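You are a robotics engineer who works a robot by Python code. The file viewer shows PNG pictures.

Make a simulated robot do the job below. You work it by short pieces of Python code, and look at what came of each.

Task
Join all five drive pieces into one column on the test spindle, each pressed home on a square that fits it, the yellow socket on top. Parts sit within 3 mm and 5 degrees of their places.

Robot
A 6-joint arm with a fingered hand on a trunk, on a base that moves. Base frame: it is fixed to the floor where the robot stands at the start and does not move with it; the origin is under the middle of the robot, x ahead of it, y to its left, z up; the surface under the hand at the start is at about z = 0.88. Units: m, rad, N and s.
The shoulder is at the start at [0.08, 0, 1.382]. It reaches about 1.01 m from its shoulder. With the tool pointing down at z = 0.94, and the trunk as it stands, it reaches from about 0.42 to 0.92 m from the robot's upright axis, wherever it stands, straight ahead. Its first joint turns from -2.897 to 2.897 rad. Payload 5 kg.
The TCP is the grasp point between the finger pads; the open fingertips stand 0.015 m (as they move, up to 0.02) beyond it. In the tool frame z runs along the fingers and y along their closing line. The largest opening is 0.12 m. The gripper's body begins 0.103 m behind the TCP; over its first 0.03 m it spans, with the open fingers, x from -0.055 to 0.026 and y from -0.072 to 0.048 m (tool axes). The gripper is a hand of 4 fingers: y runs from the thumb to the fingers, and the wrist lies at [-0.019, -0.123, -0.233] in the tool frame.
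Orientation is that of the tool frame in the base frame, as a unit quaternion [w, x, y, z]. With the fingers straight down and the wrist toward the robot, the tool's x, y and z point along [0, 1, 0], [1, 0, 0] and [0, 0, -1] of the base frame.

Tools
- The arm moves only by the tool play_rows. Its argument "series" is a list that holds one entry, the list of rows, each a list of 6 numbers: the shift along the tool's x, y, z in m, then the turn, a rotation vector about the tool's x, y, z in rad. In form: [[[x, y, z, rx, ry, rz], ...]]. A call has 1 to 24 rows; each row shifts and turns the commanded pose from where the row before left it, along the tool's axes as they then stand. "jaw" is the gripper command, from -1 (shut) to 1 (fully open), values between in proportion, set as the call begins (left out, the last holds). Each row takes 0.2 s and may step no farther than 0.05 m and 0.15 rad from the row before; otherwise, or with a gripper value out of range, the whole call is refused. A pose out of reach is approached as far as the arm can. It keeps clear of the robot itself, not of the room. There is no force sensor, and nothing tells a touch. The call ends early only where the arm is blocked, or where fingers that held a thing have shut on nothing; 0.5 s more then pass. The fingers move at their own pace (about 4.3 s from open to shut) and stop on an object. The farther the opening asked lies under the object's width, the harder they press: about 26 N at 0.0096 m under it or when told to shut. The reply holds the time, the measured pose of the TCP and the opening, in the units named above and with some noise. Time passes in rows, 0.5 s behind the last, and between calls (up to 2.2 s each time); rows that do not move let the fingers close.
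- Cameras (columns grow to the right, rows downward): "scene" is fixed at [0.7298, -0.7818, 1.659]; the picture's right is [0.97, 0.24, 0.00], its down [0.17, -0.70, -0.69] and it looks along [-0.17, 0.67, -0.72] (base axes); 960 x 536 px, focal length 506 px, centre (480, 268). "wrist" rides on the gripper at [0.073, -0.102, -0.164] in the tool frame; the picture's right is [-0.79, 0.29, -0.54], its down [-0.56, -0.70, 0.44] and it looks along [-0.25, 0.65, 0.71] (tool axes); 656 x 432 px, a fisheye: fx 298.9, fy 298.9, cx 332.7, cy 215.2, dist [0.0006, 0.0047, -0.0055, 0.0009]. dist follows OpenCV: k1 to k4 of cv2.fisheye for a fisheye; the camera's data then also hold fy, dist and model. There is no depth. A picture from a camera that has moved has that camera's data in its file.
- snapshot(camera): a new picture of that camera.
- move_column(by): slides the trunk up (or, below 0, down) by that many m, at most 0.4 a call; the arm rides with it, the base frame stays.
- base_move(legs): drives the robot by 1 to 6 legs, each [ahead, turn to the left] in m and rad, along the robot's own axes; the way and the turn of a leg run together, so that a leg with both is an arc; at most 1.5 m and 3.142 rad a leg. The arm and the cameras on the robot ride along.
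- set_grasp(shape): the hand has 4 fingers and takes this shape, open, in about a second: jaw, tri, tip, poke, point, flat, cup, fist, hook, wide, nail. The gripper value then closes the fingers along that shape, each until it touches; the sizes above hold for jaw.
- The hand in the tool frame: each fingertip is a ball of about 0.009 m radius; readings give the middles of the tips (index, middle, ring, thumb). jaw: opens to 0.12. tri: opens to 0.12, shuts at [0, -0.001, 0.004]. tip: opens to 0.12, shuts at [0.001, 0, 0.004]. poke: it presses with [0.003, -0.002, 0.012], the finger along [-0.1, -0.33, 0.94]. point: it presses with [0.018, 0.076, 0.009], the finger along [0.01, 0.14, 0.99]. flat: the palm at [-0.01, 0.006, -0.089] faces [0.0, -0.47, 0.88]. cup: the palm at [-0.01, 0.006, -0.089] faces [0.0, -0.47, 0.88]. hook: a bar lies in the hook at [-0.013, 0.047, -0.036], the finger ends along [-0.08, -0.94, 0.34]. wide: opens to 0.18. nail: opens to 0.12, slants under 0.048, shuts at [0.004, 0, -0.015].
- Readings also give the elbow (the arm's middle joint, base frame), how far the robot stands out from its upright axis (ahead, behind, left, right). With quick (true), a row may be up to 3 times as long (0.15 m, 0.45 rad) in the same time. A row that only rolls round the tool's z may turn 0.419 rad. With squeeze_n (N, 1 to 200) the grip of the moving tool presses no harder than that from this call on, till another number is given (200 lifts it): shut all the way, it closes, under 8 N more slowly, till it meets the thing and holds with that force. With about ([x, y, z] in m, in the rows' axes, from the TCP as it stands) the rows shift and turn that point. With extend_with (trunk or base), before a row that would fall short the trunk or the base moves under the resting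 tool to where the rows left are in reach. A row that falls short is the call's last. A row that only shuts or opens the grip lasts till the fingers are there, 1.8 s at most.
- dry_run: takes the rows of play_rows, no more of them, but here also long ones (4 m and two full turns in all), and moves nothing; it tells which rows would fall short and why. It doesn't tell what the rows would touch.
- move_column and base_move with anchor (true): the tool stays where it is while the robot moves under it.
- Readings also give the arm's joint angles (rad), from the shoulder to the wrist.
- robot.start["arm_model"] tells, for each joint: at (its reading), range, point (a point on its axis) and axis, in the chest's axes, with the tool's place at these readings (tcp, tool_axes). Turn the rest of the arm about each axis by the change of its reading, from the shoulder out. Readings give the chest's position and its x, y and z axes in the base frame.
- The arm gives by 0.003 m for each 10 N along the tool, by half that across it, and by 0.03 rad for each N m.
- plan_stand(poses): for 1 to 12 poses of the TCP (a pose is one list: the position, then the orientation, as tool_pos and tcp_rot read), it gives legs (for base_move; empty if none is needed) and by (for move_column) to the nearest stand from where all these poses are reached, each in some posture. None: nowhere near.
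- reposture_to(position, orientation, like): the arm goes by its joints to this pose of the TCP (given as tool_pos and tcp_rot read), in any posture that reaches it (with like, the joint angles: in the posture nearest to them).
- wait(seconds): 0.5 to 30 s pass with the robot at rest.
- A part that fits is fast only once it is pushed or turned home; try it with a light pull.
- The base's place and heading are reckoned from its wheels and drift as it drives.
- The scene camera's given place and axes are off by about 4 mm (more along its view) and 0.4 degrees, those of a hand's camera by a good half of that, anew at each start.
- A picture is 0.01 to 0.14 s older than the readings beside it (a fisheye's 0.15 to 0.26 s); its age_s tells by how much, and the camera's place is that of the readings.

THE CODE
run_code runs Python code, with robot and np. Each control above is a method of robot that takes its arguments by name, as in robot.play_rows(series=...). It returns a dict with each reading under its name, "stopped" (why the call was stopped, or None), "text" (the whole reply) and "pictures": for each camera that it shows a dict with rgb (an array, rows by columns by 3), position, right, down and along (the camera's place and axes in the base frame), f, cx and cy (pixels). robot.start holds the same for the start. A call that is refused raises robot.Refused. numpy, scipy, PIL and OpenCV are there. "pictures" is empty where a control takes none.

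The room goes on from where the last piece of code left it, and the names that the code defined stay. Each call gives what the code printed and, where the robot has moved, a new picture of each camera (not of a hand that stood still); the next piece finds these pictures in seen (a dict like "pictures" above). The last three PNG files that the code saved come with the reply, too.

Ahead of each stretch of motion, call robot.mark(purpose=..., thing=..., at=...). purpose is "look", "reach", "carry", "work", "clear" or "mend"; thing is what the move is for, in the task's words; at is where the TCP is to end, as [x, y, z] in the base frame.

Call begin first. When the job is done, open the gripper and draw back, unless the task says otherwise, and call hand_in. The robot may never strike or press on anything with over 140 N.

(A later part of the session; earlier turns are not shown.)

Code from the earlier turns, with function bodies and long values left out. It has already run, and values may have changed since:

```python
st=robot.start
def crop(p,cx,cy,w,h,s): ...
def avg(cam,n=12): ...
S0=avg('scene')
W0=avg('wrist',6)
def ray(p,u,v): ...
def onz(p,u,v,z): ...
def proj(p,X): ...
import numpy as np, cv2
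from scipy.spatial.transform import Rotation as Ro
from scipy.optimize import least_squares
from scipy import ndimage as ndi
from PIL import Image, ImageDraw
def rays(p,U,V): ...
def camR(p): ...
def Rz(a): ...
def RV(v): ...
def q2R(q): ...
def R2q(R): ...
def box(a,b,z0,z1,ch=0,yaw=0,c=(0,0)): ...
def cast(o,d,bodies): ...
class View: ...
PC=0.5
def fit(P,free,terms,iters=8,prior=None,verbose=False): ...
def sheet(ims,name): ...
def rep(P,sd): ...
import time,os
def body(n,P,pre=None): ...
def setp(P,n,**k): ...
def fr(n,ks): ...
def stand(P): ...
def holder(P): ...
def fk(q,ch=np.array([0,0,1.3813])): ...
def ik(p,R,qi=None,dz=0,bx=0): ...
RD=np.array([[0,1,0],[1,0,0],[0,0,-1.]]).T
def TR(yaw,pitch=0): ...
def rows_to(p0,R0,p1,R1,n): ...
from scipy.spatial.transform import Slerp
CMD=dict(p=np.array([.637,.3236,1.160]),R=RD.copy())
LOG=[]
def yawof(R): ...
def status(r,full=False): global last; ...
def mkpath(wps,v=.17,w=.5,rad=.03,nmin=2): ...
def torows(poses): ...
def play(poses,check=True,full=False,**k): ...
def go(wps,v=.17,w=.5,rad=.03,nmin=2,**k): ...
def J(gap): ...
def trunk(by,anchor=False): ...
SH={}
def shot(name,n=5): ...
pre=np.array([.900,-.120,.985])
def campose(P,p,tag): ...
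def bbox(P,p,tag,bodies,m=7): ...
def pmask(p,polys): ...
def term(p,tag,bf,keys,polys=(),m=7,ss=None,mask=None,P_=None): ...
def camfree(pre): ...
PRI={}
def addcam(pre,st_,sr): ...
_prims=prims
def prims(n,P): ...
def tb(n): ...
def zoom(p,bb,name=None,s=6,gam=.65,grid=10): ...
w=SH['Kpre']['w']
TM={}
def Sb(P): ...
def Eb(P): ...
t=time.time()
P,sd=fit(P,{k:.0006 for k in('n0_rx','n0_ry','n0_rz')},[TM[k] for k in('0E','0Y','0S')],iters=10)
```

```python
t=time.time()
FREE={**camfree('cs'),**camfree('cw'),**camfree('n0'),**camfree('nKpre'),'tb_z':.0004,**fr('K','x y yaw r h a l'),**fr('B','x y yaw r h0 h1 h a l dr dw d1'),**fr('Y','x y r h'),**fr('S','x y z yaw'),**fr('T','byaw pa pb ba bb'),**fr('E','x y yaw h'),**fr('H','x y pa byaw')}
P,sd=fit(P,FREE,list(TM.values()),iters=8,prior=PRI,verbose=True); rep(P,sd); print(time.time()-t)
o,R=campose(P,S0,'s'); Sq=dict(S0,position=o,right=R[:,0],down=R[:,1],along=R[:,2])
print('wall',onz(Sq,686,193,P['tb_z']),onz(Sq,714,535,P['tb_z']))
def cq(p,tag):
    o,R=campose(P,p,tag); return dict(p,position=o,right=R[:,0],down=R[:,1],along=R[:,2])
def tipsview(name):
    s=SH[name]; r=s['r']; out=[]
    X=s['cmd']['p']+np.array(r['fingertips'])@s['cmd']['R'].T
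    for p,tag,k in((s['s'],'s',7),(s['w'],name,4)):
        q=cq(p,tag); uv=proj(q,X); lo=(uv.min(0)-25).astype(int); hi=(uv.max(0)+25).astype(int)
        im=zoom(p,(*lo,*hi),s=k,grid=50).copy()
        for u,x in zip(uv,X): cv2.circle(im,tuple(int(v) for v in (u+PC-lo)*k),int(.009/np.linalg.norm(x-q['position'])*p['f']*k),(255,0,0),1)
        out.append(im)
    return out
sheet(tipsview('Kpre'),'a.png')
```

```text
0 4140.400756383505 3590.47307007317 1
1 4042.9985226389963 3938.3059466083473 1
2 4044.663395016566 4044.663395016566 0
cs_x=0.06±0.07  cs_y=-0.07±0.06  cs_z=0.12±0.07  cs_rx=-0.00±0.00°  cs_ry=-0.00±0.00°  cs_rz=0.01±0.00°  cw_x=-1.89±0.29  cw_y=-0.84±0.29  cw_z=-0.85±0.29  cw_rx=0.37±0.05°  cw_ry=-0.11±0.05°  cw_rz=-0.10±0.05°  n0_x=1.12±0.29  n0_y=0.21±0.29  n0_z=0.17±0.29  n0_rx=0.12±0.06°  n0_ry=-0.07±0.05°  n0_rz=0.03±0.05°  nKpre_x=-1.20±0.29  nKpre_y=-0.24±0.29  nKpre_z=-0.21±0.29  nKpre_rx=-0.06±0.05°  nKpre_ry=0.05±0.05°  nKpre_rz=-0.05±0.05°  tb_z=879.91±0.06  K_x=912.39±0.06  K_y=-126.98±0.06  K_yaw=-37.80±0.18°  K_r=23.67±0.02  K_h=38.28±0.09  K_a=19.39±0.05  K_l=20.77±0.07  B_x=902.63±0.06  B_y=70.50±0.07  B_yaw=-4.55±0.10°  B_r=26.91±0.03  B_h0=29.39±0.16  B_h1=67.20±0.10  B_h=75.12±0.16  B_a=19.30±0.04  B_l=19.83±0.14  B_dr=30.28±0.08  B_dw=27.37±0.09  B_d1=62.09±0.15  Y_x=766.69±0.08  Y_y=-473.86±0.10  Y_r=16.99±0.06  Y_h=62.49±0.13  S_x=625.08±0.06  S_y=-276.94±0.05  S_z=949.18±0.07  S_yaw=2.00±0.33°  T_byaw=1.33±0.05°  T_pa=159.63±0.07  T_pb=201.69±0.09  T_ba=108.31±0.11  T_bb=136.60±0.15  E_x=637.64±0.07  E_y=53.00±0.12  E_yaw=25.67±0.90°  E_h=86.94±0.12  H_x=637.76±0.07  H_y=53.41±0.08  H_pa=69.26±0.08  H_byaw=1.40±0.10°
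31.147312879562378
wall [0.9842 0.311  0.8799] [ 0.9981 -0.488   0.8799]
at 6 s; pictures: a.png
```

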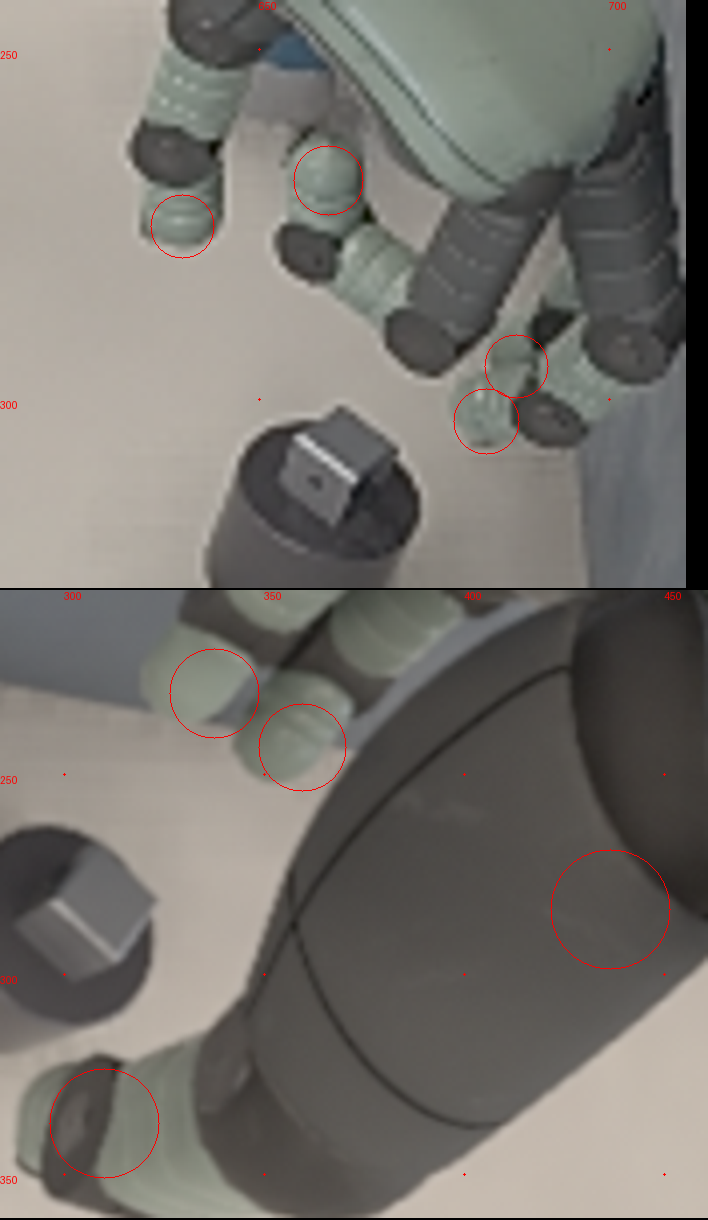

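```python
REF=dict(K=.03,B=.055,G=.024,Y=.031,E=.02,S=-.03)
OBS={}
def measure(key,p,tag,obj,view,bodies,ref,P_=None,px=.15,rg=.012):
    o,R=campose(P_ or P,p,tag); ref=np.array(ref); d=(ref-o)/np.linalg.norm(ref-o); a=np.cross(d,[0,0,1.]); a/=np.linalg.norm(a); b=np.cross(d,a)
    sh=lambda Q:Q['a']*a+Q['b']*b+Q['d']*d
    Q,sd=fit(dict(a=0,b=0,d=0),dict(a=.0004,b=.0004,d=.008*np.linalg.norm(ref-o)),[(view,lambda Q:(bodies,o-sh(Q),R))],iters=10)
    OBS[key]=dict(p={k:v for k,v in p.items() if k not in('rgb','f32')},tag=tag,obj=obj,X=R.T@(ref+sh(Q)-o),px=px,rg=rg)
    print(key,{k:round(v*1e3,2) for k,v in Q.items()},round(view.rms,1))
for k,t_ in TM.items():
    n=k[-1]; tag=k[:-1]; bs=t_[1](P)[0]
    measure(k,t_[0].p,tag,n,t_[0],bs,bs[0][0]+[0,0,REF[n]],px=.3 if k in('0S','0Y','KpreY') else .15)
def bundle(P,verbose=True):
    objs=sorted({o['obj'] for o in OBS.values()}); tags={o['tag'] for o in OBS.values()}
    ks=[k for k in PRI if k[:3] in('cs_','cw_') or (k[0]=='n' and k[1:].split('_')[0] in tags)]+['tb_z']
    X0={}
    for o in OBS.values():
        c,R=campose(P,o['p'],o['tag']); X0[o['obj']]=c+R@o['X']
    def f(x,pr=False):
        Q={**P,**dict(zip(ks,x))}; X=dict(zip(objs,x[len(ks):].reshape(-1,3))); r=[(Q[k]-PRI[k][0])/PRI[k][1] for k in ks]
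        for key,o in OBS.items():
            c,R=campose(Q,o['p'],o['tag']); Y=R.T@(X[o['obj']]-c); d=np.linalg.norm(Y); d0=np.linalg.norm(o['X'])
            e=(Y/d-o['X']/d0)*o['p']['f']; r+=list(e/o['px'])+[(d/d0-1)/o['rg']]
            if pr: print(key,np.linalg.norm(e).round(2),round((d/d0-1)*100,1),end=' | ')
        for n in objs:
            if n in('K','B','G','Y'): r.append((X[n][2]-REF[n]-Q['tb_z'])/.0003)
            if n=='E': r.append((X[n][2]-REF[n]-.004-Q['tb_z'])/.0005)
        return np.array(r)
    s=least_squares(f,np.r_[[P[k] for k in ks],np.concatenate([X0[n] for n in objs])],x_scale=.001)
    sd=np.sqrt(np.diag(np.linalg.inv(s.jac.T@s.jac))); Q={**P,**dict(zip(ks,s.x))}; X=dict(zip(objs,s.x[len(ks):].reshape(-1,3)))
    if verbose:
        f(s.x,True); print('\nchi2',2*s.cost); rep(Q,{k:v for k,v in zip(ks,sd) if k[0]!='n'})
        for n,e in zip(objs,sd[len(ks):].reshape(-1,3)): print(n,X[n]-[0,0,REF.get(n,0)],(e*1e3).round(1))
    for n in objs:
        if n in REF:
            if n=='E': Q['H_x']+=X[n][0]-Q['E_x']; Q['H_y']+=X[n][1]-Q['E_y']
            setp(Q,n,x=X[n][0],y=X[n][1],z=X[n][2]-REF[n])
    return Q,X
P,X=bundle(P)
Sq=cq(S0,'s'); print('wall',onz(Sq,686,193,P['tb_z']),onz(Sq,714,535,P['tb_z']),[onz(cq(w,'Kpre'),u,v,P['tb_z']) for u,v in((10,167),(200,212),(310,234))])
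sheet(tipsview('Kpre'),'a.png')
```

```text
sK {'a': np.float64(-0.05), 'b': np.float64(0.01), 'd': np.float64(3.19)} 6.2
sB {'a': np.float64(0.04), 'b': np.float64(-0.12), 'd': np.float64(5.42)} 5.7
sY {'a': np.float64(0.24), 'b': np.float64(0.15), 'd': np.float64(-4.05)} 8.9
KpreK {'a': np.float64(-0.04), 'b': np.float64(0.01), 'd': np.float64(-0.56)} 3.0
KpreB {'a': np.float64(0.01), 'b': np.float64(0.03), 'd': np.float64(-0.23)} 3.3
KpreY {'a': np.float64(0.25), 'b': np.float64(0.25), 'd': np.float64(-3.93)} 6.6
sS {'a': 0.0, 'b': 0.0, 'd': 0.0} 12.4
sE {'a': np.float64(-0.01), 'b': np.float64(-0.02), 'd': np.float64(-0.25)} 12.8
0E {'a': np.float64(-0.1), 'b': np.float64(-0.19), 'd': np.float64(1.69)} 5.9
0Y {'a': np.float64(-0.13), 'b': np.float64(2.27), 'd': np.float64(-2.01)} 3.8
0S {'a': np.float64(-0.83), 'b': np.float64(0.63), 'd': np.float64(9.15)} 7.0
sK 0.05 -0.4 | sB 0.02 -0.6 | sY 0.03 0.5 | KpreK 0.02 0.1 | KpreB 0.01 -0.1 | KpreY 0.06 0.7 | sS 0.02 -0.1 | sE 0.02 -0.1 | 0E 0.02 -0.2 | 0Y 0.18 0.3 | 0S 0.13 -1.0 | 
chi2 5.194861318099643
cs_x=-1.84±3.20  cs_y=0.32±3.06  cs_z=-1.91±3.00  cs_rx=-0.09±0.15°  cs_ry=0.02±0.16°  cs_rz=0.09±0.17°  cw_x=0.33±1.80  cw_y=-0.36±1.77  cw_z=0.68±1.76  cw_rx=0.19±0.14°  cw_ry=-0.04±0.14°  cw_rz=-0.18±0.14°  tb_z=880.36±1.91
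B [0.902  0.0663 0.8804] [2.  2.  1.9]
E [0.6372 0.0491 0.8844] [1.9 1.8 1.9]
K [ 0.9116 -0.1308  0.8803] [1.9 1.8 1.9]
S [ 0.6243 -0.2807  0.9505] [1.8 1.9 2.1]
Y [ 0.7657 -0.4773  0.8804] [1.9 2.  1.9]
wall [0.9836 0.3058 0.8804] [ 0.9969 -0.4917  0.8804] [array([0.982 , 0.1816, 0.8804]), array([ 0.9859, -0.0388,  0.8804]), array([ 0.9887, -0.1661,  0.8804])]
at 6 s; pictures: a.png
```

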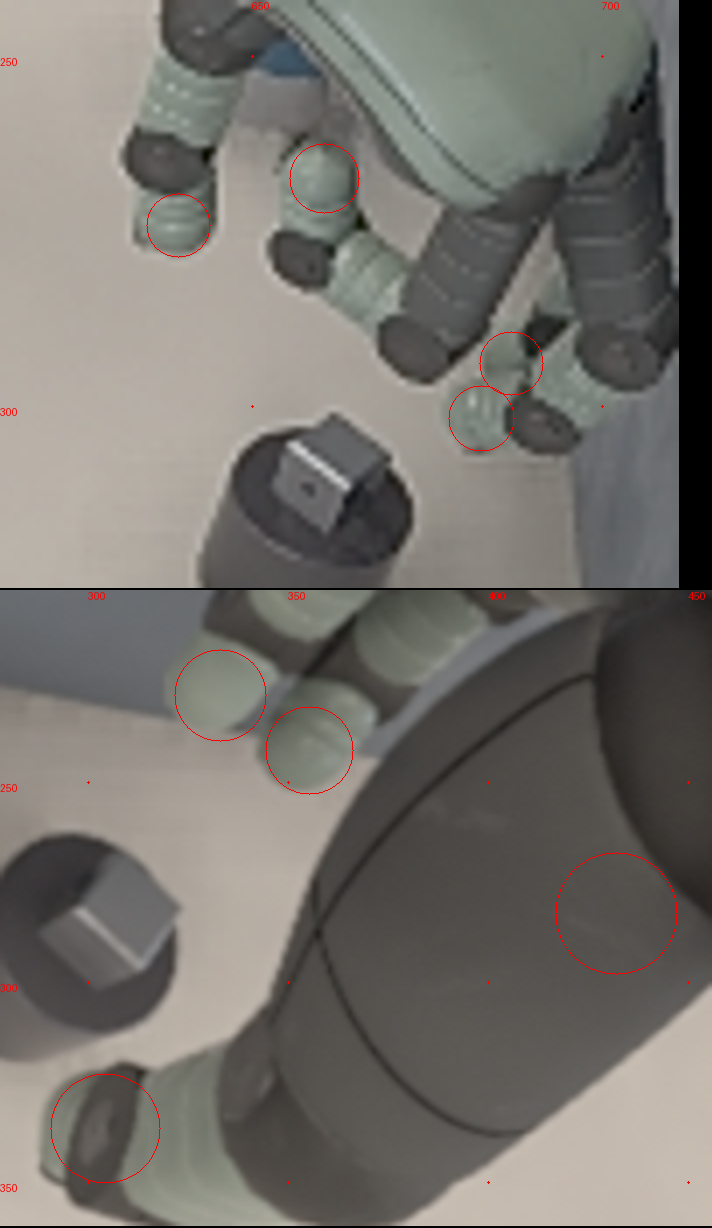

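```python
Rg=TR(-28); OFF=np.array([-.0013,.0004,0])
g=np.array([P['K_x'],P['K_y']+.0005,.911])-Rg@OFF
print(g,ik(g,Rg,dz=-.055))
robot.mark(purpose='reach',thing='black drive piece',at=list(g))
go([(g+[0,0,.035],Rg),(g,None)],v=.08,rad=.012,jaw=J(.064),full=True)
shot('Kg0')
play([(CMD['p'],CMD['R'])],jaw=-1,full=True)
shot('Kg1');
sheet([np.hstack([zoom(SH[k]['w'],(260,200,400,360),s=5) for k in('Kg0','Kg1')]),np.hstack([zoom(SH[k]['s'],(615,270,715,350),s=7) for k in('Kg0','Kg1')])],'a.png')
```

```text
[ 0.9119 -0.129   0.911 ] (array([ 0.1229,  1.0896,  0.    ,  0.5118, -0.2582, -1.0038,  0.4377]), np.float64(1.7230811639143395e-12), np.float64(0.4768436823882769), array([ 0.4558, -0.0466,  1.1723]))
t 8.4 stop None pos [ 0.9104 -0.1279  0.9114] err mm [-1.5  1.1  0.4] rot err deg [-0.31  0.08 -0.15] gap 0.0637 chest [0.0009, 0.0001, 1.328]
time: 8.4
tool_pos: [0.9104, -0.1279, 0.9114]
tcp_rot: [0.002, 0.858, 0.514, -0.002]
finger_gap: 0.0637
shape: tri
fingertips: [[0.0109, 0.0409, 0.005], [-0.0121, 0.041, 0.0053], [-0.0326, -0.0074, -0.0642], [0.0003, -0.0417, 0.004]]
joint angles: [0.122, 1.089, 0.0, 0.51, -0.264, -1.004, 0.442]
elbow: [0.4562, -0.0461, 1.176]
joints allow a turn about the tool's z of: [0.175, -0.524]
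trunk travel left (down, up): [-0.606, 0.234]
robot x, y, heading: [-0.0046, -0.0013, 0.002]
stands out: [0.983, 0.296, 0.338, 0.338]
chest position: [0.0009, 0.0001, 1.328]
chest axes: [[1.0, 0.0, -0.0002], [0.0, 1.0, 0.0], [0.0002, 0.0, 1.0]]
cam in cmd tool [ 0.0746 -0.1032 -0.1651] in meas tool [ 0.0731 -0.1013 -0.1652]
t 10.3 stop None pos [ 0.9103 -0.128   0.9109] err mm [-1.6  1.  -0.1] rot err deg [-0.22  0.14  0.01] gap 0.0384 chest [0.001, -0.0001, 1.3279]
time: 10.3
tool_pos: [0.9103, -0.128, 0.9109]
tcp_rot: [0.001, 0.857, 0.515, -0.002]
finger_gap: 0.0384
shape: tri
fingertips: [[0.0106, 0.0267, 0.0043], [-0.012, 0.0298, 0.0046], [-0.0326, -0.0085, -0.0714], [-0.0003, -0.0289, 0.0031]]
joint angles: [0.122, 1.089, 0.0, 0.51, -0.262, -1.004, 0.44]
elbow: [0.4554, -0.0479, 1.1744]
joints allow a turn about the tool's z of: [0.175, -0.524]
trunk travel left (down, up): [-0.606, 0.234]
robot x, y, heading: [-0.0046, -0.0013, 0.002]
stands out: [0.977, 0.296, 0.338, 0.338]
chest position: [0.001, -0.0001, 1.3279]
chest axes: [[1.0, 0.0, -0.0002], [0.0, 1.0, 0.0], [0.0002, 0.0, 1.0]]
cam in cmd tool [ 0.0741 -0.1019 -0.1636] in meas tool [ 0.0733 -0.1001 -0.164 ]
at 10 s; pictures: scene, wrist, a.png
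```

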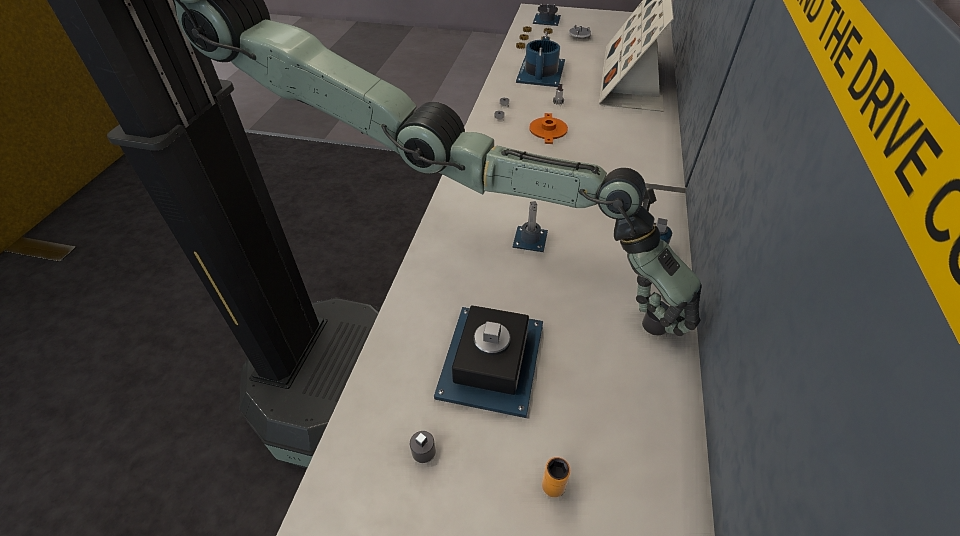

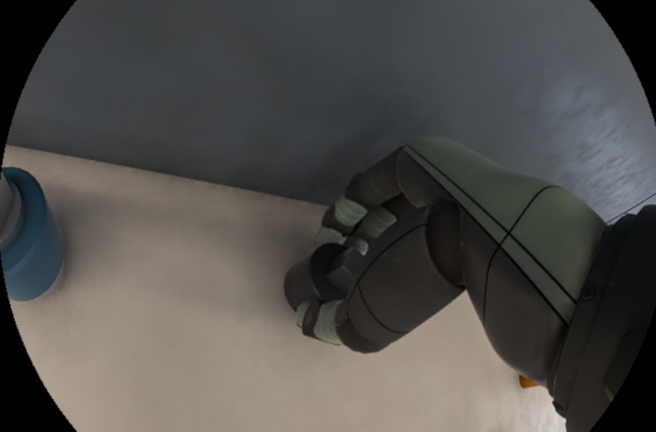

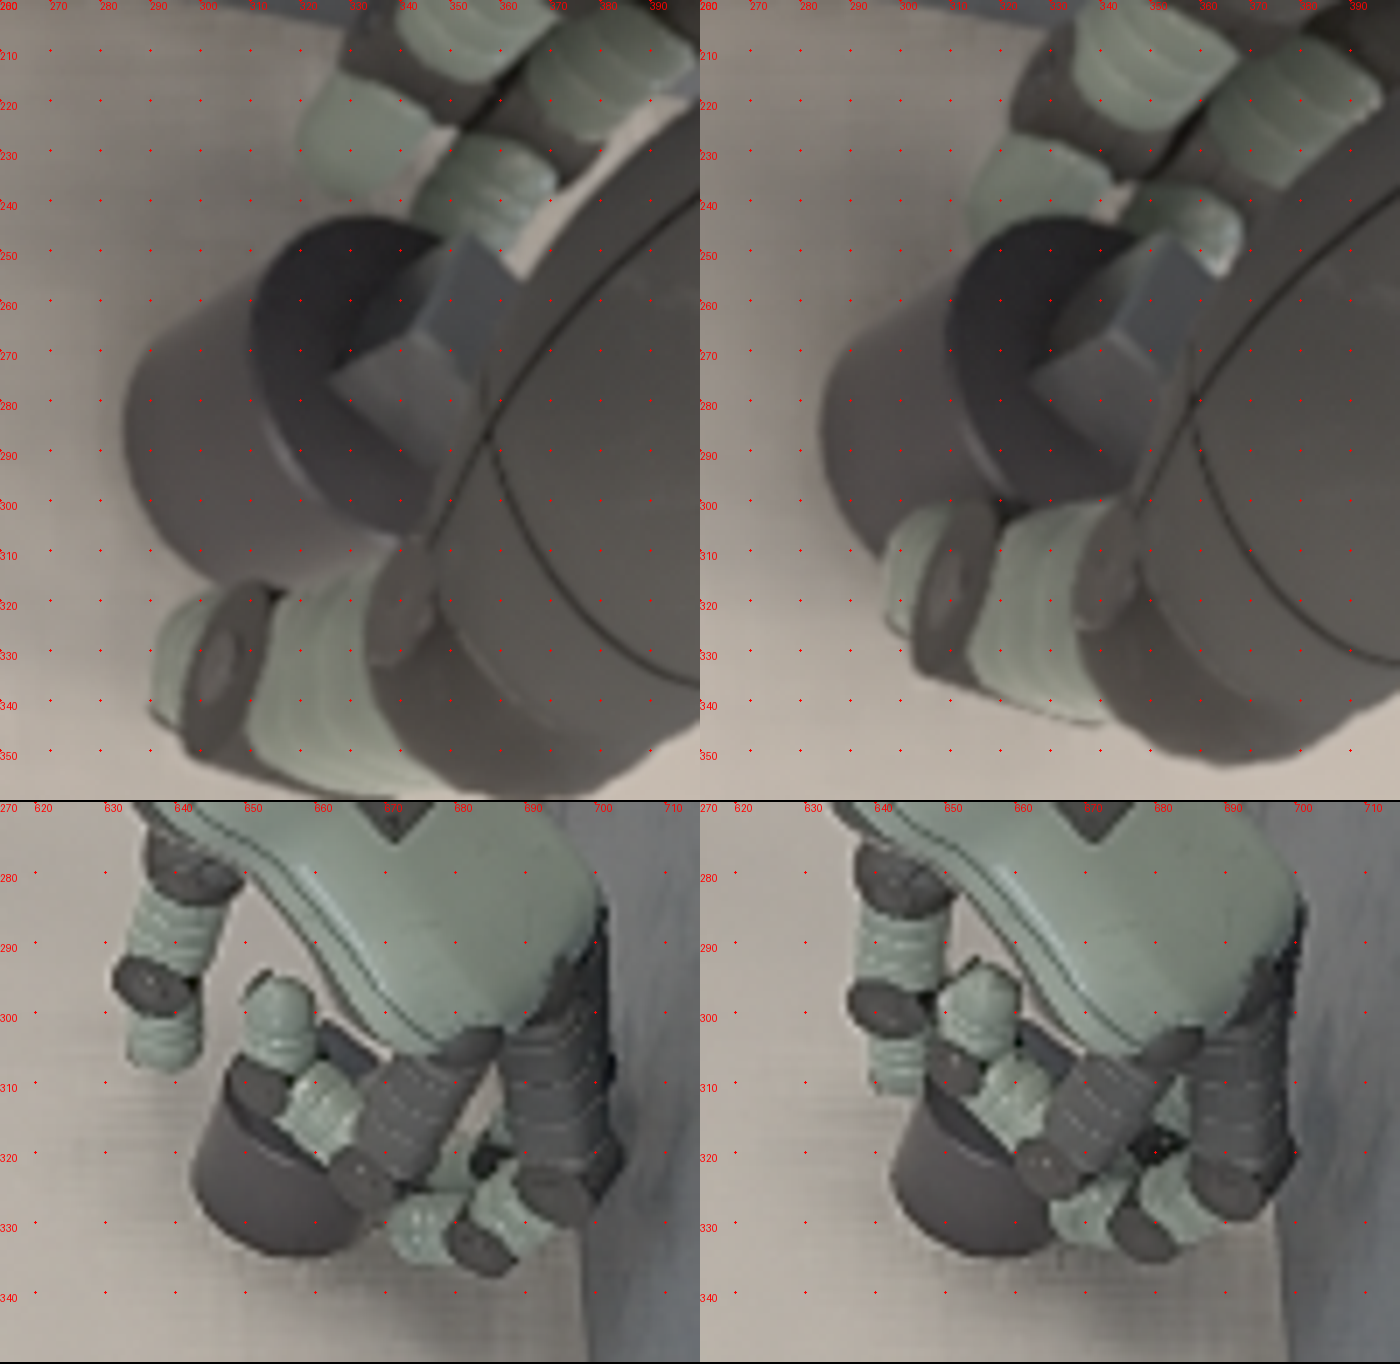

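```python
CAMT=np.array([.073,-.102,-.164]); CAMR=camR(dict(right=[-.79,.29,-.54],down=[-.56,-.70,.44],along=[-.25,.65,.71]))
def meanR(Rs): return Ro.from_matrix(np.array(Rs)).mean().as_matrix()
def smooth(name):
    s=SH[name]; w=s['w']
    if 'raw' not in s: s['raw']=(np.array(w['position']),camR(w))
    Rm=q2R(s['r']['tcp_rot']); pm=np.array(s['r']['tool_pos']); c=s['cmd']
    o=(s['raw'][0]+pm+Rm@CAMT+c['p']+c['R']@CAMT)/3; R=meanR([s['raw'][1],Rm@CAMR,c['R']@CAMR])
    w.update(position=o,right=R[:,0],down=R[:,1],along=R[:,2]); addcam('n'+name,.0006,.1)
CAMR=meanR([q2R(s['r']['tcp_rot']).T@camR(s['w']) for s in SH.values()]+[s['cmd']['R'].T@camR(s['w']) for s in SH.values()])
print(CAMR)
for k in SH: smooth(k)
for o in OBS.values():
    if o['tag']!='s': o['p']={k:v for k,v in SH[o['tag']]['w'].items() if k not in('rgb','f32')}
HB=[(335,190),(350,168),(410,130),(660,130),(660,432),(555,432),(540,388),(497,362),(463,302),(385,363),(345,362),(300,356),(286,340)]
w=SH['Kg0']['w']
def addobs(name,n,bf,keys,polys,px=.15,m=10,rg=.012):
    w=SH[name]['w']; t_=term(w,name,bf,keys,polys,m=m,mask=ndi.binary_erosion(FISH,iterations=5)); TM[name+n]=t_; bs=bf(P)
    measure(name+n,w,name,n,t_[0],bs,bs[0][0]+[0,0,REF[n]],px=px,rg=rg); return t_[0].show(420)
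FISH=ndi.binary_fill_holes(ndi.binary_closing(W0['f32'].sum(-1)>25,iterations=3)); 
yy,xx=np.mgrid[:432,:656]; FISH=np.hypot(xx-332.7,yy-215.2)<331
ims=[addobs('Kg0','K',tb('K'),['K'],[HB+[(288,322),(300,314),(335,309),(343,303),(353,278),(354,268),(362,254),(354,248),(345,250),(335,245),(320,243),(317,225)]]),
addobs('Kg0','B',tb('B'),['B'],[],px=.4,rg=.02)]
sheet(ims,'a.png')
P,X=bundle(P)
def inhand(n,c=None):
    c=c or CMD; pos,R,_=body(n,P); return c['R'].T@(pos-c['p']),c['R'].T@R
def toolfor(IH,pos,yaw):
    R=Rz(yaw)@IH[1].T; return np.array(pos)-R@IH[0],R
IH=inhand('K'); print(IH[0])
hp,hR=toolfor(IH,[P['S_x'],P['S_y'],P['S_z']+P['S_l']+.03],np.radians(1.5)); print(hp,yawof(hR),ik(hp,hR,dz=-.055),ik(hp,hR,dz=0))
```

```text
[[-0.7893 -0.5597 -0.2527]
 [ 0.2882 -0.701   0.6523]
 [-0.5422  0.442   0.7146]]
Kg0K {'a': np.float64(0.78), 'b': np.float64(-1.32), 'd': np.float64(-2.23)} 3.5
Kg0B {'a': np.float64(0.52), 'b': np.float64(0.38), 'd': np.float64(-1.33)} 3.5
sK 0.05 -0.5 | sB 0.05 -0.7 | sY 0.03 0.5 | KpreK 0.05 -0.3 | KpreB 0.04 -0.6 | KpreY 0.1 0.5 | sS 0.03 -0.2 | sE 0.04 -0.1 | 0E 0.04 -0.4 | 0Y 0.12 0.2 | 0S 0.17 -1.2 | Kg0K 0.03 0.7 | Kg0B 0.13 -0.4 | 
chi2 9.571795333618217
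cs_x=-1.34±3.19  cs_y=-0.19±3.04  cs_z=-1.70±3.03  cs_rx=-0.10±0.15°  cs_ry=-0.02±0.16°  cs_rz=0.20±0.17°  cw_x=0.30±1.79  cw_y=0.03±1.75  cw_z=0.69±1.76  cw_rx=0.17±0.14°  cw_ry=-0.03±0.14°  cw_rz=-0.18±0.14°  tb_z=880.82±1.85
B [0.9015 0.0648 0.8809] [1.9 2.  1.9]
E [0.6369 0.0487 0.8847] [1.9 1.8 1.9]
K [ 0.9109 -0.1317  0.8808] [1.8 1.8 1.8]
S [ 0.6238 -0.2808  0.951 ] [1.8 1.9 2. ]
Y [ 0.7649 -0.4774  0.8808] [1.8 2.  1.9]
[-0.0028  0.0004  0.0302]
[ 0.6229 -0.2781  1.0346] 11.304181017521701 (array([ 0.6457,  0.6755,  0.    ,  1.7648,  0.5005, -1.9306, -0.5406]), np.float64(8.713531059446563e-09), np.float64(0.07652602979165302), array([ 0.3073, -0.1715,  1.0329])) (array([ 0.6457,  0.5892,  0.    ,  1.7309,  0.4825, -1.8246, -0.6001]), np.float64(8.50887336105587e-09), np.float64(0.18256761838553004), array([ 0.2863, -0.1556,  1.0644]))
at 10 s; pictures: a.png
```

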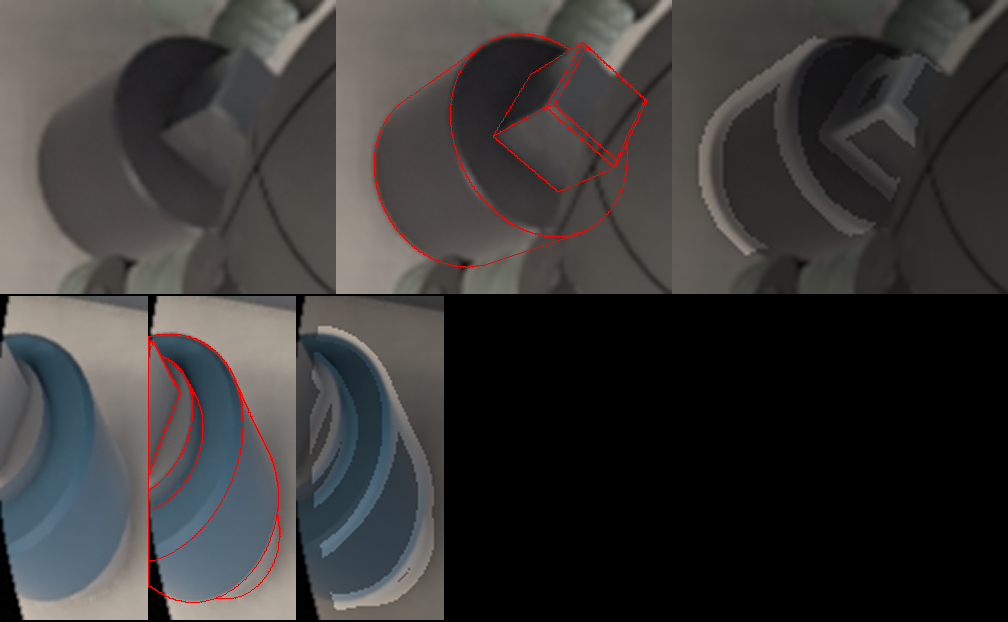

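```python
robot.mark(purpose='carry',thing='black drive piece',at=list(hp-[0,0,.03+P['S_l']]))
trunk(.05)
go([(CMD['p']+[-.09,-.04,.075],TR(-17)),(hp,hR)],rad=.05)
shot('Kh'); smooth('Kh')
sheet([zoom(SH['Kh']['w'],(200,200,400,380),s=5),zoom(SH['Kh']['s'],(430,250,570,370),s=7)],'a.png')
```

```text
t 11.5 stop None pos [ 0.9122 -0.1294  0.9597] err mm [ 0.3 -0.4 -1.3] rot err deg [-0.06  0.1   0.01] gap 0.0375 chest [0.0013, -0.001, 1.377]
t 14.7 stop None pos [ 0.6217 -0.2778  1.0334] err mm [-1.2  0.3 -1.2] rot err deg [-0.16 -0.02 -0.02] gap 0.0365 chest [0.0011, -0.0012, 1.377]
cam in cmd tool [ 0.0736 -0.1005 -0.1637] in meas tool [ 0.0725 -0.0995 -0.1651]
at 15 s; pictures: scene, wrist, a.png
```

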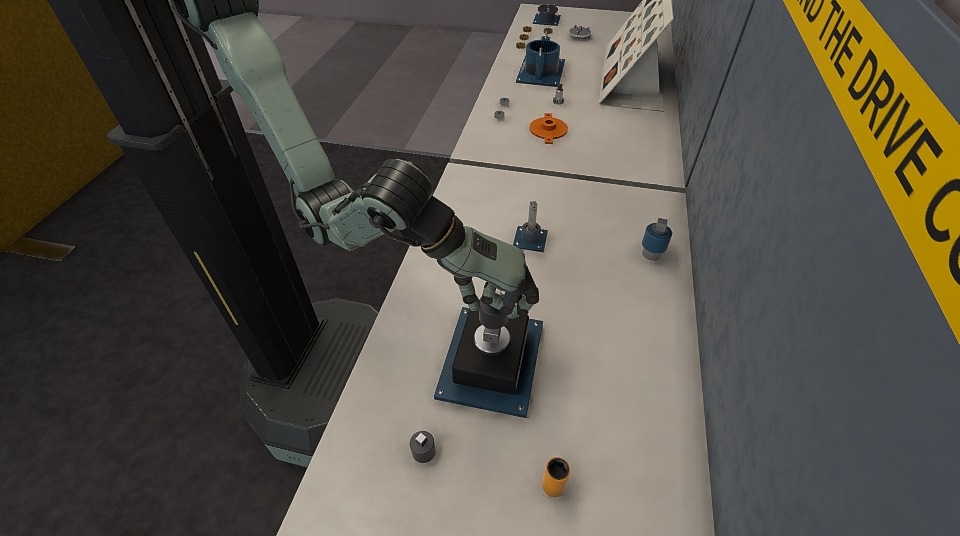

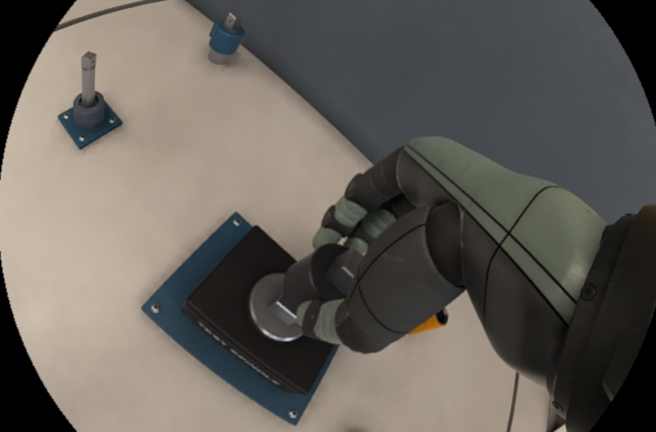

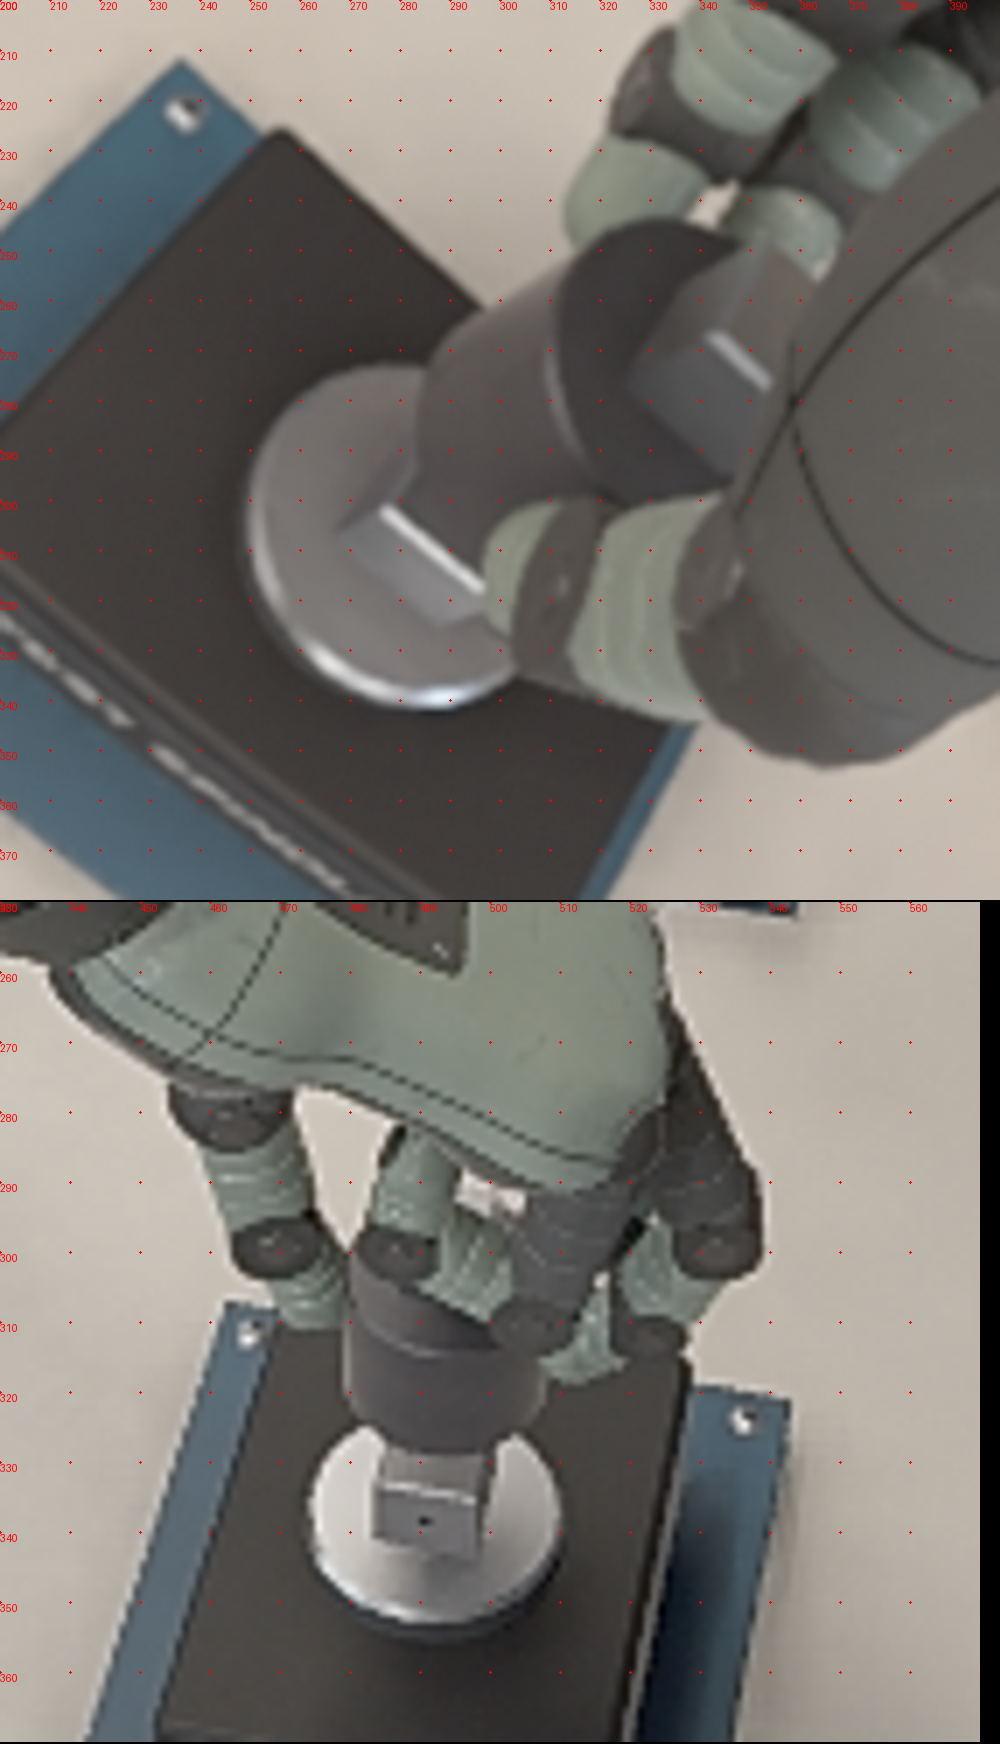

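```python
HK=HB[:-2]+[(300,338),(294,322),(294,310),(300,301),(310,298),(322,299),(345,296),(353,278),(355,268),(362,256),(354,250),(345,250),(335,247),(322,247),(316,254),(310,246),(318,222)]
KP=[(280,295),(281,275),(292,260),(312,248),(360,248),(360,320),(296,314)]
ims=[addobs('Kh','E',Eb,['E'],[]),addobs('Kh','B',tb('B'),['B'],[],px=.25),addobs('Kh','S',Sb,['S'],[HK,KP])]
sheet(ims,'b.png')
P,X=bundle(P)
def setheld(n,pre,IH,c=None):
    c=c or CMD; pos=c['p']+c['R']@IH[0]; R=c['R']@IH[1]; z=R[:,2]; rv=np.cross([0,0,1],z); Y=RV(-rv)@R
    setp(P,pre,x=pos[0],y=pos[1],z=pos[2],tx=rv[0],ty=rv[1],yaw=np.arctan2(Y[1,0],Y[0,0]))
setheld('K','k',IH)
s=SH['Kh']
tS=term(S0,'s',lambda P:[body('S',P)],['S'],m=4)
bf=lambda P:[body('S',P),body('K',P,'k')]
bf2=lambda P:bf(P)+Sb(P)[1:]
tw=term(s['w'],'Kh',bf,['S','k','K'],[HK],ss=4); tw=(tw[0],lambda P:(bf2(P),*campose(P,s['w'],'Kh')),tw[2])
ts=term(s['s'],'s',bf,['S','k','K'],[[(460,280),(460,311),(478,311),(481,302),(490,306),(499,311),(503,315),(507,315),(509,319),(520,319),(520,280)]],m=4); ts=(ts[0],lambda P:(bf2(P),*campose(P,s['s'],'s')),ts[2])
print({k:round(P['k_'+k],4) for k in 'x y z yaw'.split()})
P,sd=fit(P,{**fr('S','x y z yaw r t a l ch'),**fr('k','x y z yaw tx ty')},[tS,tw,ts],iters=12); rep(P,sd)
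sheet([t_[0].show(500) for t_ in(tS,tw,ts)],'a.png')
```

```text
KhE {'a': np.float64(-0.46), 'b': np.float64(0.74), 'd': np.float64(0.12)} 5.1
KhB {'a': np.float64(0.07), 'b': np.float64(0.79), 'd': np.float64(0.16)} 9.0
KhS {'a': np.float64(1.35), 'b': np.float64(0.2), 'd': np.float64(0.33)} 12.3
sK 0.07 -0.4 | sB 0.06 -0.6 | sY 0.04 0.5 | KpreK 0.06 -0.2 | KpreB 0.04 -0.5 | KpreY 0.1 0.6 | sS 0.03 -0.1 | sE 0.03 -0.0 | 0E 0.02 -0.4 | 0Y 0.15 0.3 | 0S 0.2 -1.1 | Kg0K 0.03 0.9 | Kg0B 0.14 -0.4 | KhE 0.01 -0.1 | KhB 0.03 -0.1 | KhS 0.01 -0.1 | 
chi2 10.38155792246884
cs_x=-1.83±2.46  cs_y=0.47±2.89  cs_z=-3.10±2.29  cs_rx=-0.09±0.14°  cs_ry=0.01±0.13°  cs_rz=0.21±0.13°  cw_x=0.52±1.61  cw_y=-0.43±1.46  cw_z=1.08±1.57  cw_rx=0.18±0.10°  cw_ry=0.02±0.11°  cw_rz=-0.16±0.11°  tb_z=880.78±1.81
B [0.9022 0.0643 0.8808] [1.6 1.6 1.8]
E [0.6373 0.0483 0.8847] [1.6 1.5 1.8]
K [ 0.9115 -0.1323  0.8807] [1.4 1.4 1.8]
S [ 0.6241 -0.2818  0.9511] [1.4 1.3 1.9]
Y [ 0.7652 -0.4785  0.8808] [1.4 1.2 1.8]
{'x': np.float64(0.6238), 'y': np.float64(-0.2808), 'z': np.float64(1.0044), 'yaw': np.float64(0.0262)}
S_x=623.93±0.03  S_y=-281.71±0.05  S_z=950.94±0.09  S_yaw=1.21±0.20°  S_r=30.30±0.03  S_t=8.28±0.15  S_a=25.37±0.08  S_l=23.90±0.11  S_ch=1.30±0.07  k_x=625.01±0.15  k_y=-279.95±0.11  k_z=1002.08±0.12  k_yaw=0.08±0.64°  k_tx=1.76±0.23°  k_ty=1.65±0.28°
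at 15 s; pictures: b.png, a.png
```

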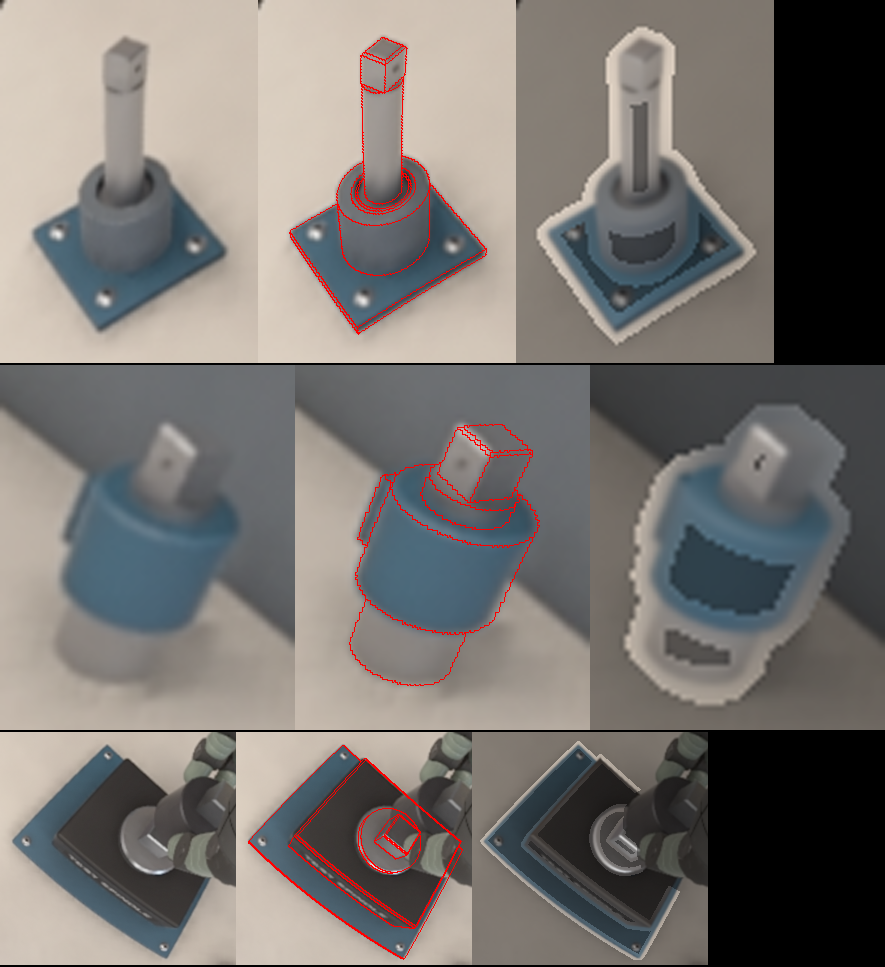

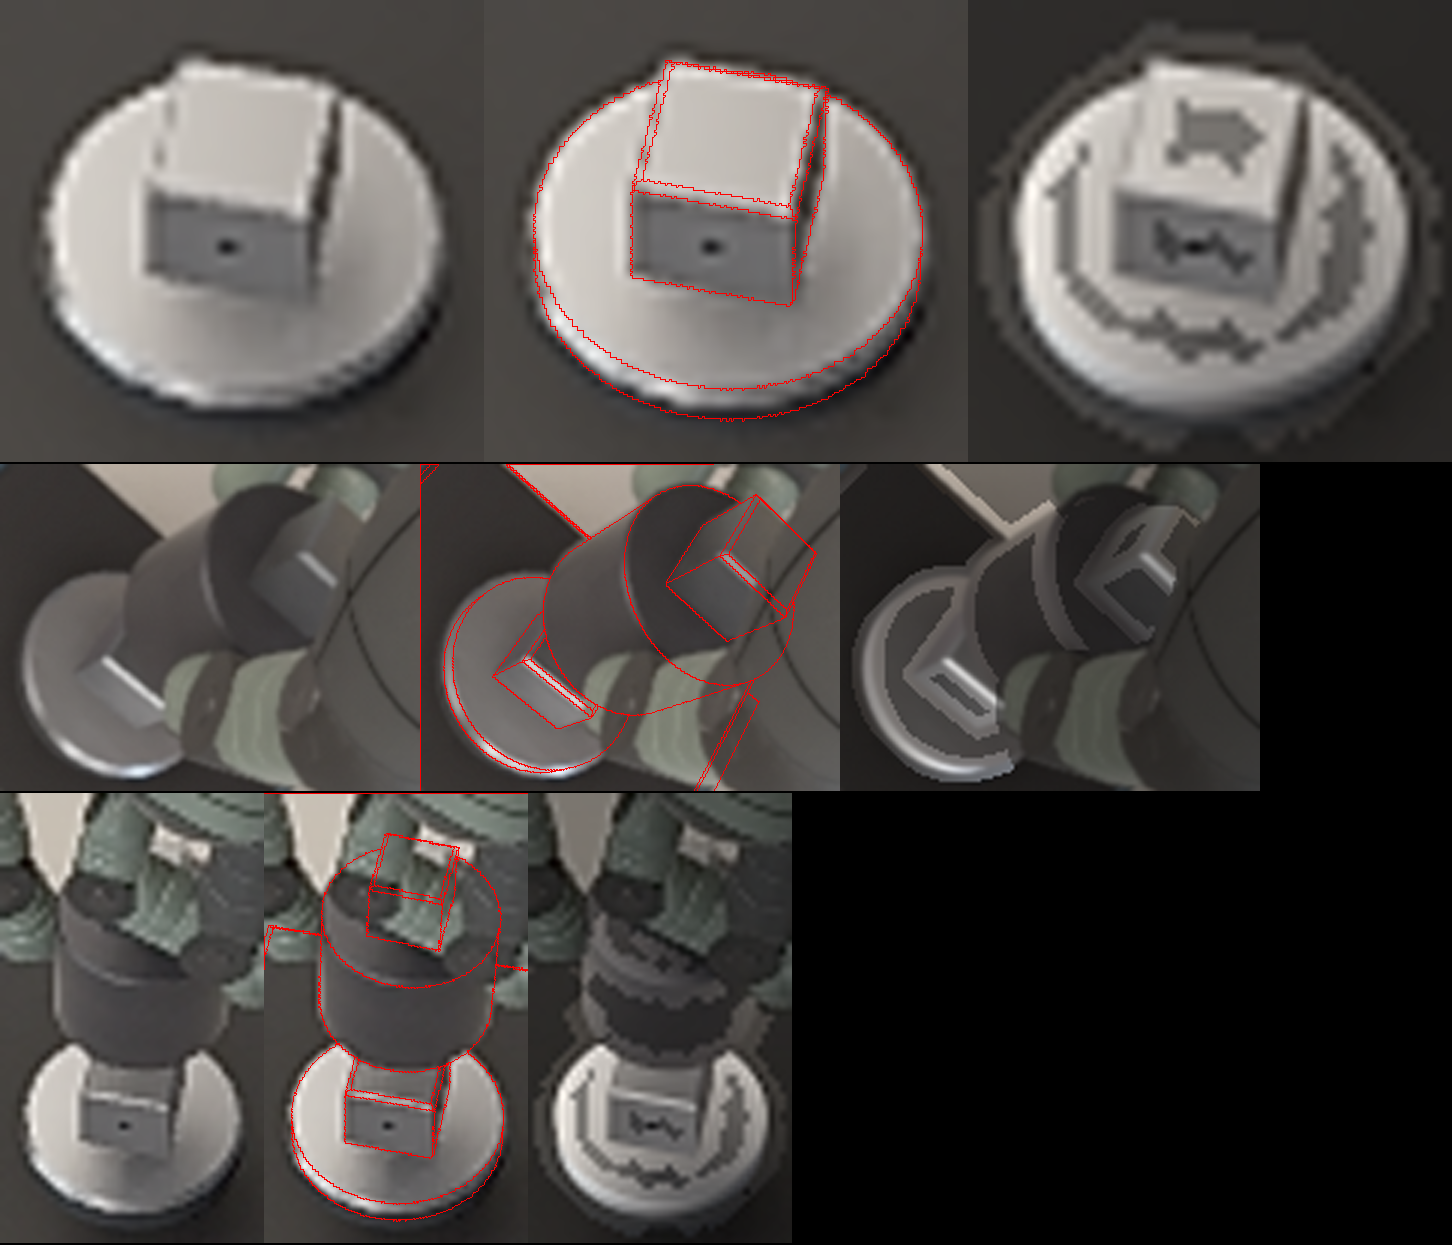

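```python
print(last['fingertips'])
def cast(o,d,bodies):
    n=len(d); T=np.full(n,np.inf); ID=np.zeros(n,int); A=None; k=1; cyl=set()
    with np.errstate(all='ignore'):
      for (pos,R,prs) in bodies:
        oo=R.T@(o-pos); dd=d@R; dx,dy,dz=dd[:,0].copy(),dd[:,1].copy(),dd[:,2].copy()
        a0=dx*dx+dy*dy; b0=oo[0]*dx+oo[1]*dy; c0=oo[0]**2+oo[1]**2; dm=c0-b0*b0/a0
        for pr in prs:
            if pr[0]=='cyl':
                r,z0,z1=pr[1:4]; prof=pr[4] if len(pr)>4 else [(0,z0),(r,z0),(r,z1),(0,z1)]
                I=np.nonzero(dm<r*r)[0]; a_,b_,z_=a0[I],b0[I],dz[I]
                for (r0,za),(r1,zb) in zip(prof[:-1],prof[1:]):
                    if abs(za-zb)<1e-9:
                        t=(za-oo[2])/z_; rr=a_*t*t+2*b_*t+c0; ok=(rr<=max(r0,r1)**2)&(rr>=min(r0,r1)**2)
                    else:
                        m=(r1-r0)/(zb-za); e=r0+m*(oo[2]-za); a=a_-(m*z_)**2; b=b_-e*m*z_; c=c0-e*e
                        t=(-b-np.sign(zb-za)*np.sqrt(b*b-a*c))/a; z=oo[2]+t*z_; ok=(z>=min(za,zb))&(z<=max(za,zb)); cyl.add(k)
                    ok&=(t>0)&(t<T[I]); T[I[ok]]=t[ok]; ID[I[ok]]=k; k+=1
            else:
                N,D=pr[1:3]; I=np.nonzero(dm<max(D[0],D[2])**2+max(D[1],D[3])**2)[0]
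                den=dd[I]@N.T; t=(D-N@oo)/den
                tn=np.where(den<0,t,-np.inf); tf=np.where(den>0,t,np.inf).min(1); f=tn.argmax(1); t=tn.max(1)
                h=(t<tf)&(t<T[I])&(t>0); T[I[h]]=t[h]; ID[I[h]]=k+f[h]; k+=len(N)
    return ID,A,cyl,T
def ccyl(r,z0,z1,c0,c1):
    c0=max(c0,1e-5);c1=max(c1,1e-5)
    return ('cyl',r,z0,z1,[(0,z0),(r-c0,z0),(r,z0+c0),(r,z1-c1),(r-c1,z1),(0,z1)])
def prims(n,P):
    g=lambda k:P[n+'_'+k]; sq=lambda:box(g('a'),g('a'),g('h'),g('h')+g('l'),g('ch'))
    if n in('K','G'): return [ccyl(g('r'),0,g('h'),g('c'),g('c')),sq()]
    if n=='B': return [ccyl(g('r0'),0,g('h0')+.002,.0007,0),ccyl(g('r'),g('h0'),g('h1'),g('c'),g('c')),ccyl(g('r2'),g('h1'),g('h'),0,.0007),sq(),box(P['B_dw'],.02,P['B_d0'],P['B_d1'],0,0,(0,P['B_dr']-.01))]
    if n=='S': return [ccyl(g('r'),-g('t'),0,0,g('c')),box(g('a'),g('a'),0,g('l'),g('ch'))]
    if n=='E': return [ccyl(g('r0'),0,g('h0'),.0006,g('c')),('cyl',g('r'),g('h0'),g('h')),sq()]
    if n=='Y': return [ccyl(g('r'),0,g('h'),g('c'),g('c')),('cyl',g('ri'),g('h'),g('h')+1e-5)]
for n in 'KGBSEY': P[n+'_c']=.0008
P['B_c']=.0015; P['S_c']=.001
def shifted(t_,pre):
    for k in 'xy': P.setdefault(pre+'_'+k,0.)
    def f(P):
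        bs,o,R=t_[1](P); return bs,o+R@[P[pre+'_x'],P[pre+'_y'],0],R
    return (t_[0],f,list(t_[2])+[pre+'_'])
t=time.time()
tt=[shifted(TM[k],'u'+k) for k in('sK','KpreK','Kg0K')]
P,sd=fit(P,{**fr('K','yaw r h a l ch c'),**fr('usK','x y'),**fr('uKpreK','x y'),**fr('uKg0K','x y')},tt,iters=12); rep(P,sd); print([t_[0].rms for t_ in tt])
setheld('K','k',IH)
P,sd=fit(P,{**fr('S','x y z yaw r t a l ch c'),**fr('k','x y z yaw')},[tS,tw,ts],iters=12); rep(P,sd); print([t_[0].rms for t_ in (tS,tw,ts)])
sheet([t_[0].show(500) for t_ in(tS,tw,ts)],'a.png')
Q,sd=fit(P,{**fr('k','x y z yaw tx ty')},[tw,ts],iters=12); rep(Q,sd); print([t_[0].rms for t_ in (tS,tw,ts)])
print(time.time()-t)
a=zoom(SH['Kg1']['w'],(275,230,375,320),s=7); b=zoom(SH['Kh']['w'],(275,230,375,320),s=7); sheet([np.hstack([a,b])],'b.png')
```

```text
[[0.011, 0.0268, 0.0048], [-0.0115, 0.0302, 0.0051], [-0.0336, -0.0049, -0.0782], [0.0003, -0.0288, 0.0031]]
K_yaw=-38.16±0.15°  K_r=23.70±0.03  K_h=39.67±0.08  K_a=19.26±0.05  K_l=20.20±0.08  K_ch=1.18±0.05  K_c=1.05±0.06  usK_x=0.32±0.05  usK_y=-0.65±0.05  uKpreK_x=0.38±0.04  uKpreK_y=-0.25±0.03  uKg0K_x=0.70±0.05  uKg0K_y=-0.43±0.04
[np.float64(5.749920271001702), np.float64(2.5916218025028233), np.float64(2.2259045657245777)]
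S_x=624.02±0.03  S_y=-281.79±0.03  S_z=950.70±0.07  S_yaw=1.19±0.15°  S_r=32.22±0.04  S_t=8.47±0.17  S_a=25.44±0.07  S_l=24.13±0.10  S_ch=1.27±0.05  S_c=2.26±0.05  k_x=625.96±0.08  k_y=-280.67±0.05  k_z=1002.29±0.10  k_yaw=0.13±0.43°
[np.float64(9.866658162779817), np.float64(7.138541791111244), np.float64(11.077546333318608)]
k_x=625.68±0.12  k_y=-279.78±0.07  k_z=1001.43±0.10  k_yaw=-0.49±0.40°  k_tx=1.66±0.14°  k_ty=0.73±0.20°
[np.float64(9.866658162779817), np.float64(6.847550378499603), np.float64(10.70795199499541)]
92.0799069404602
at 15 s; pictures: a.png, b.png
```

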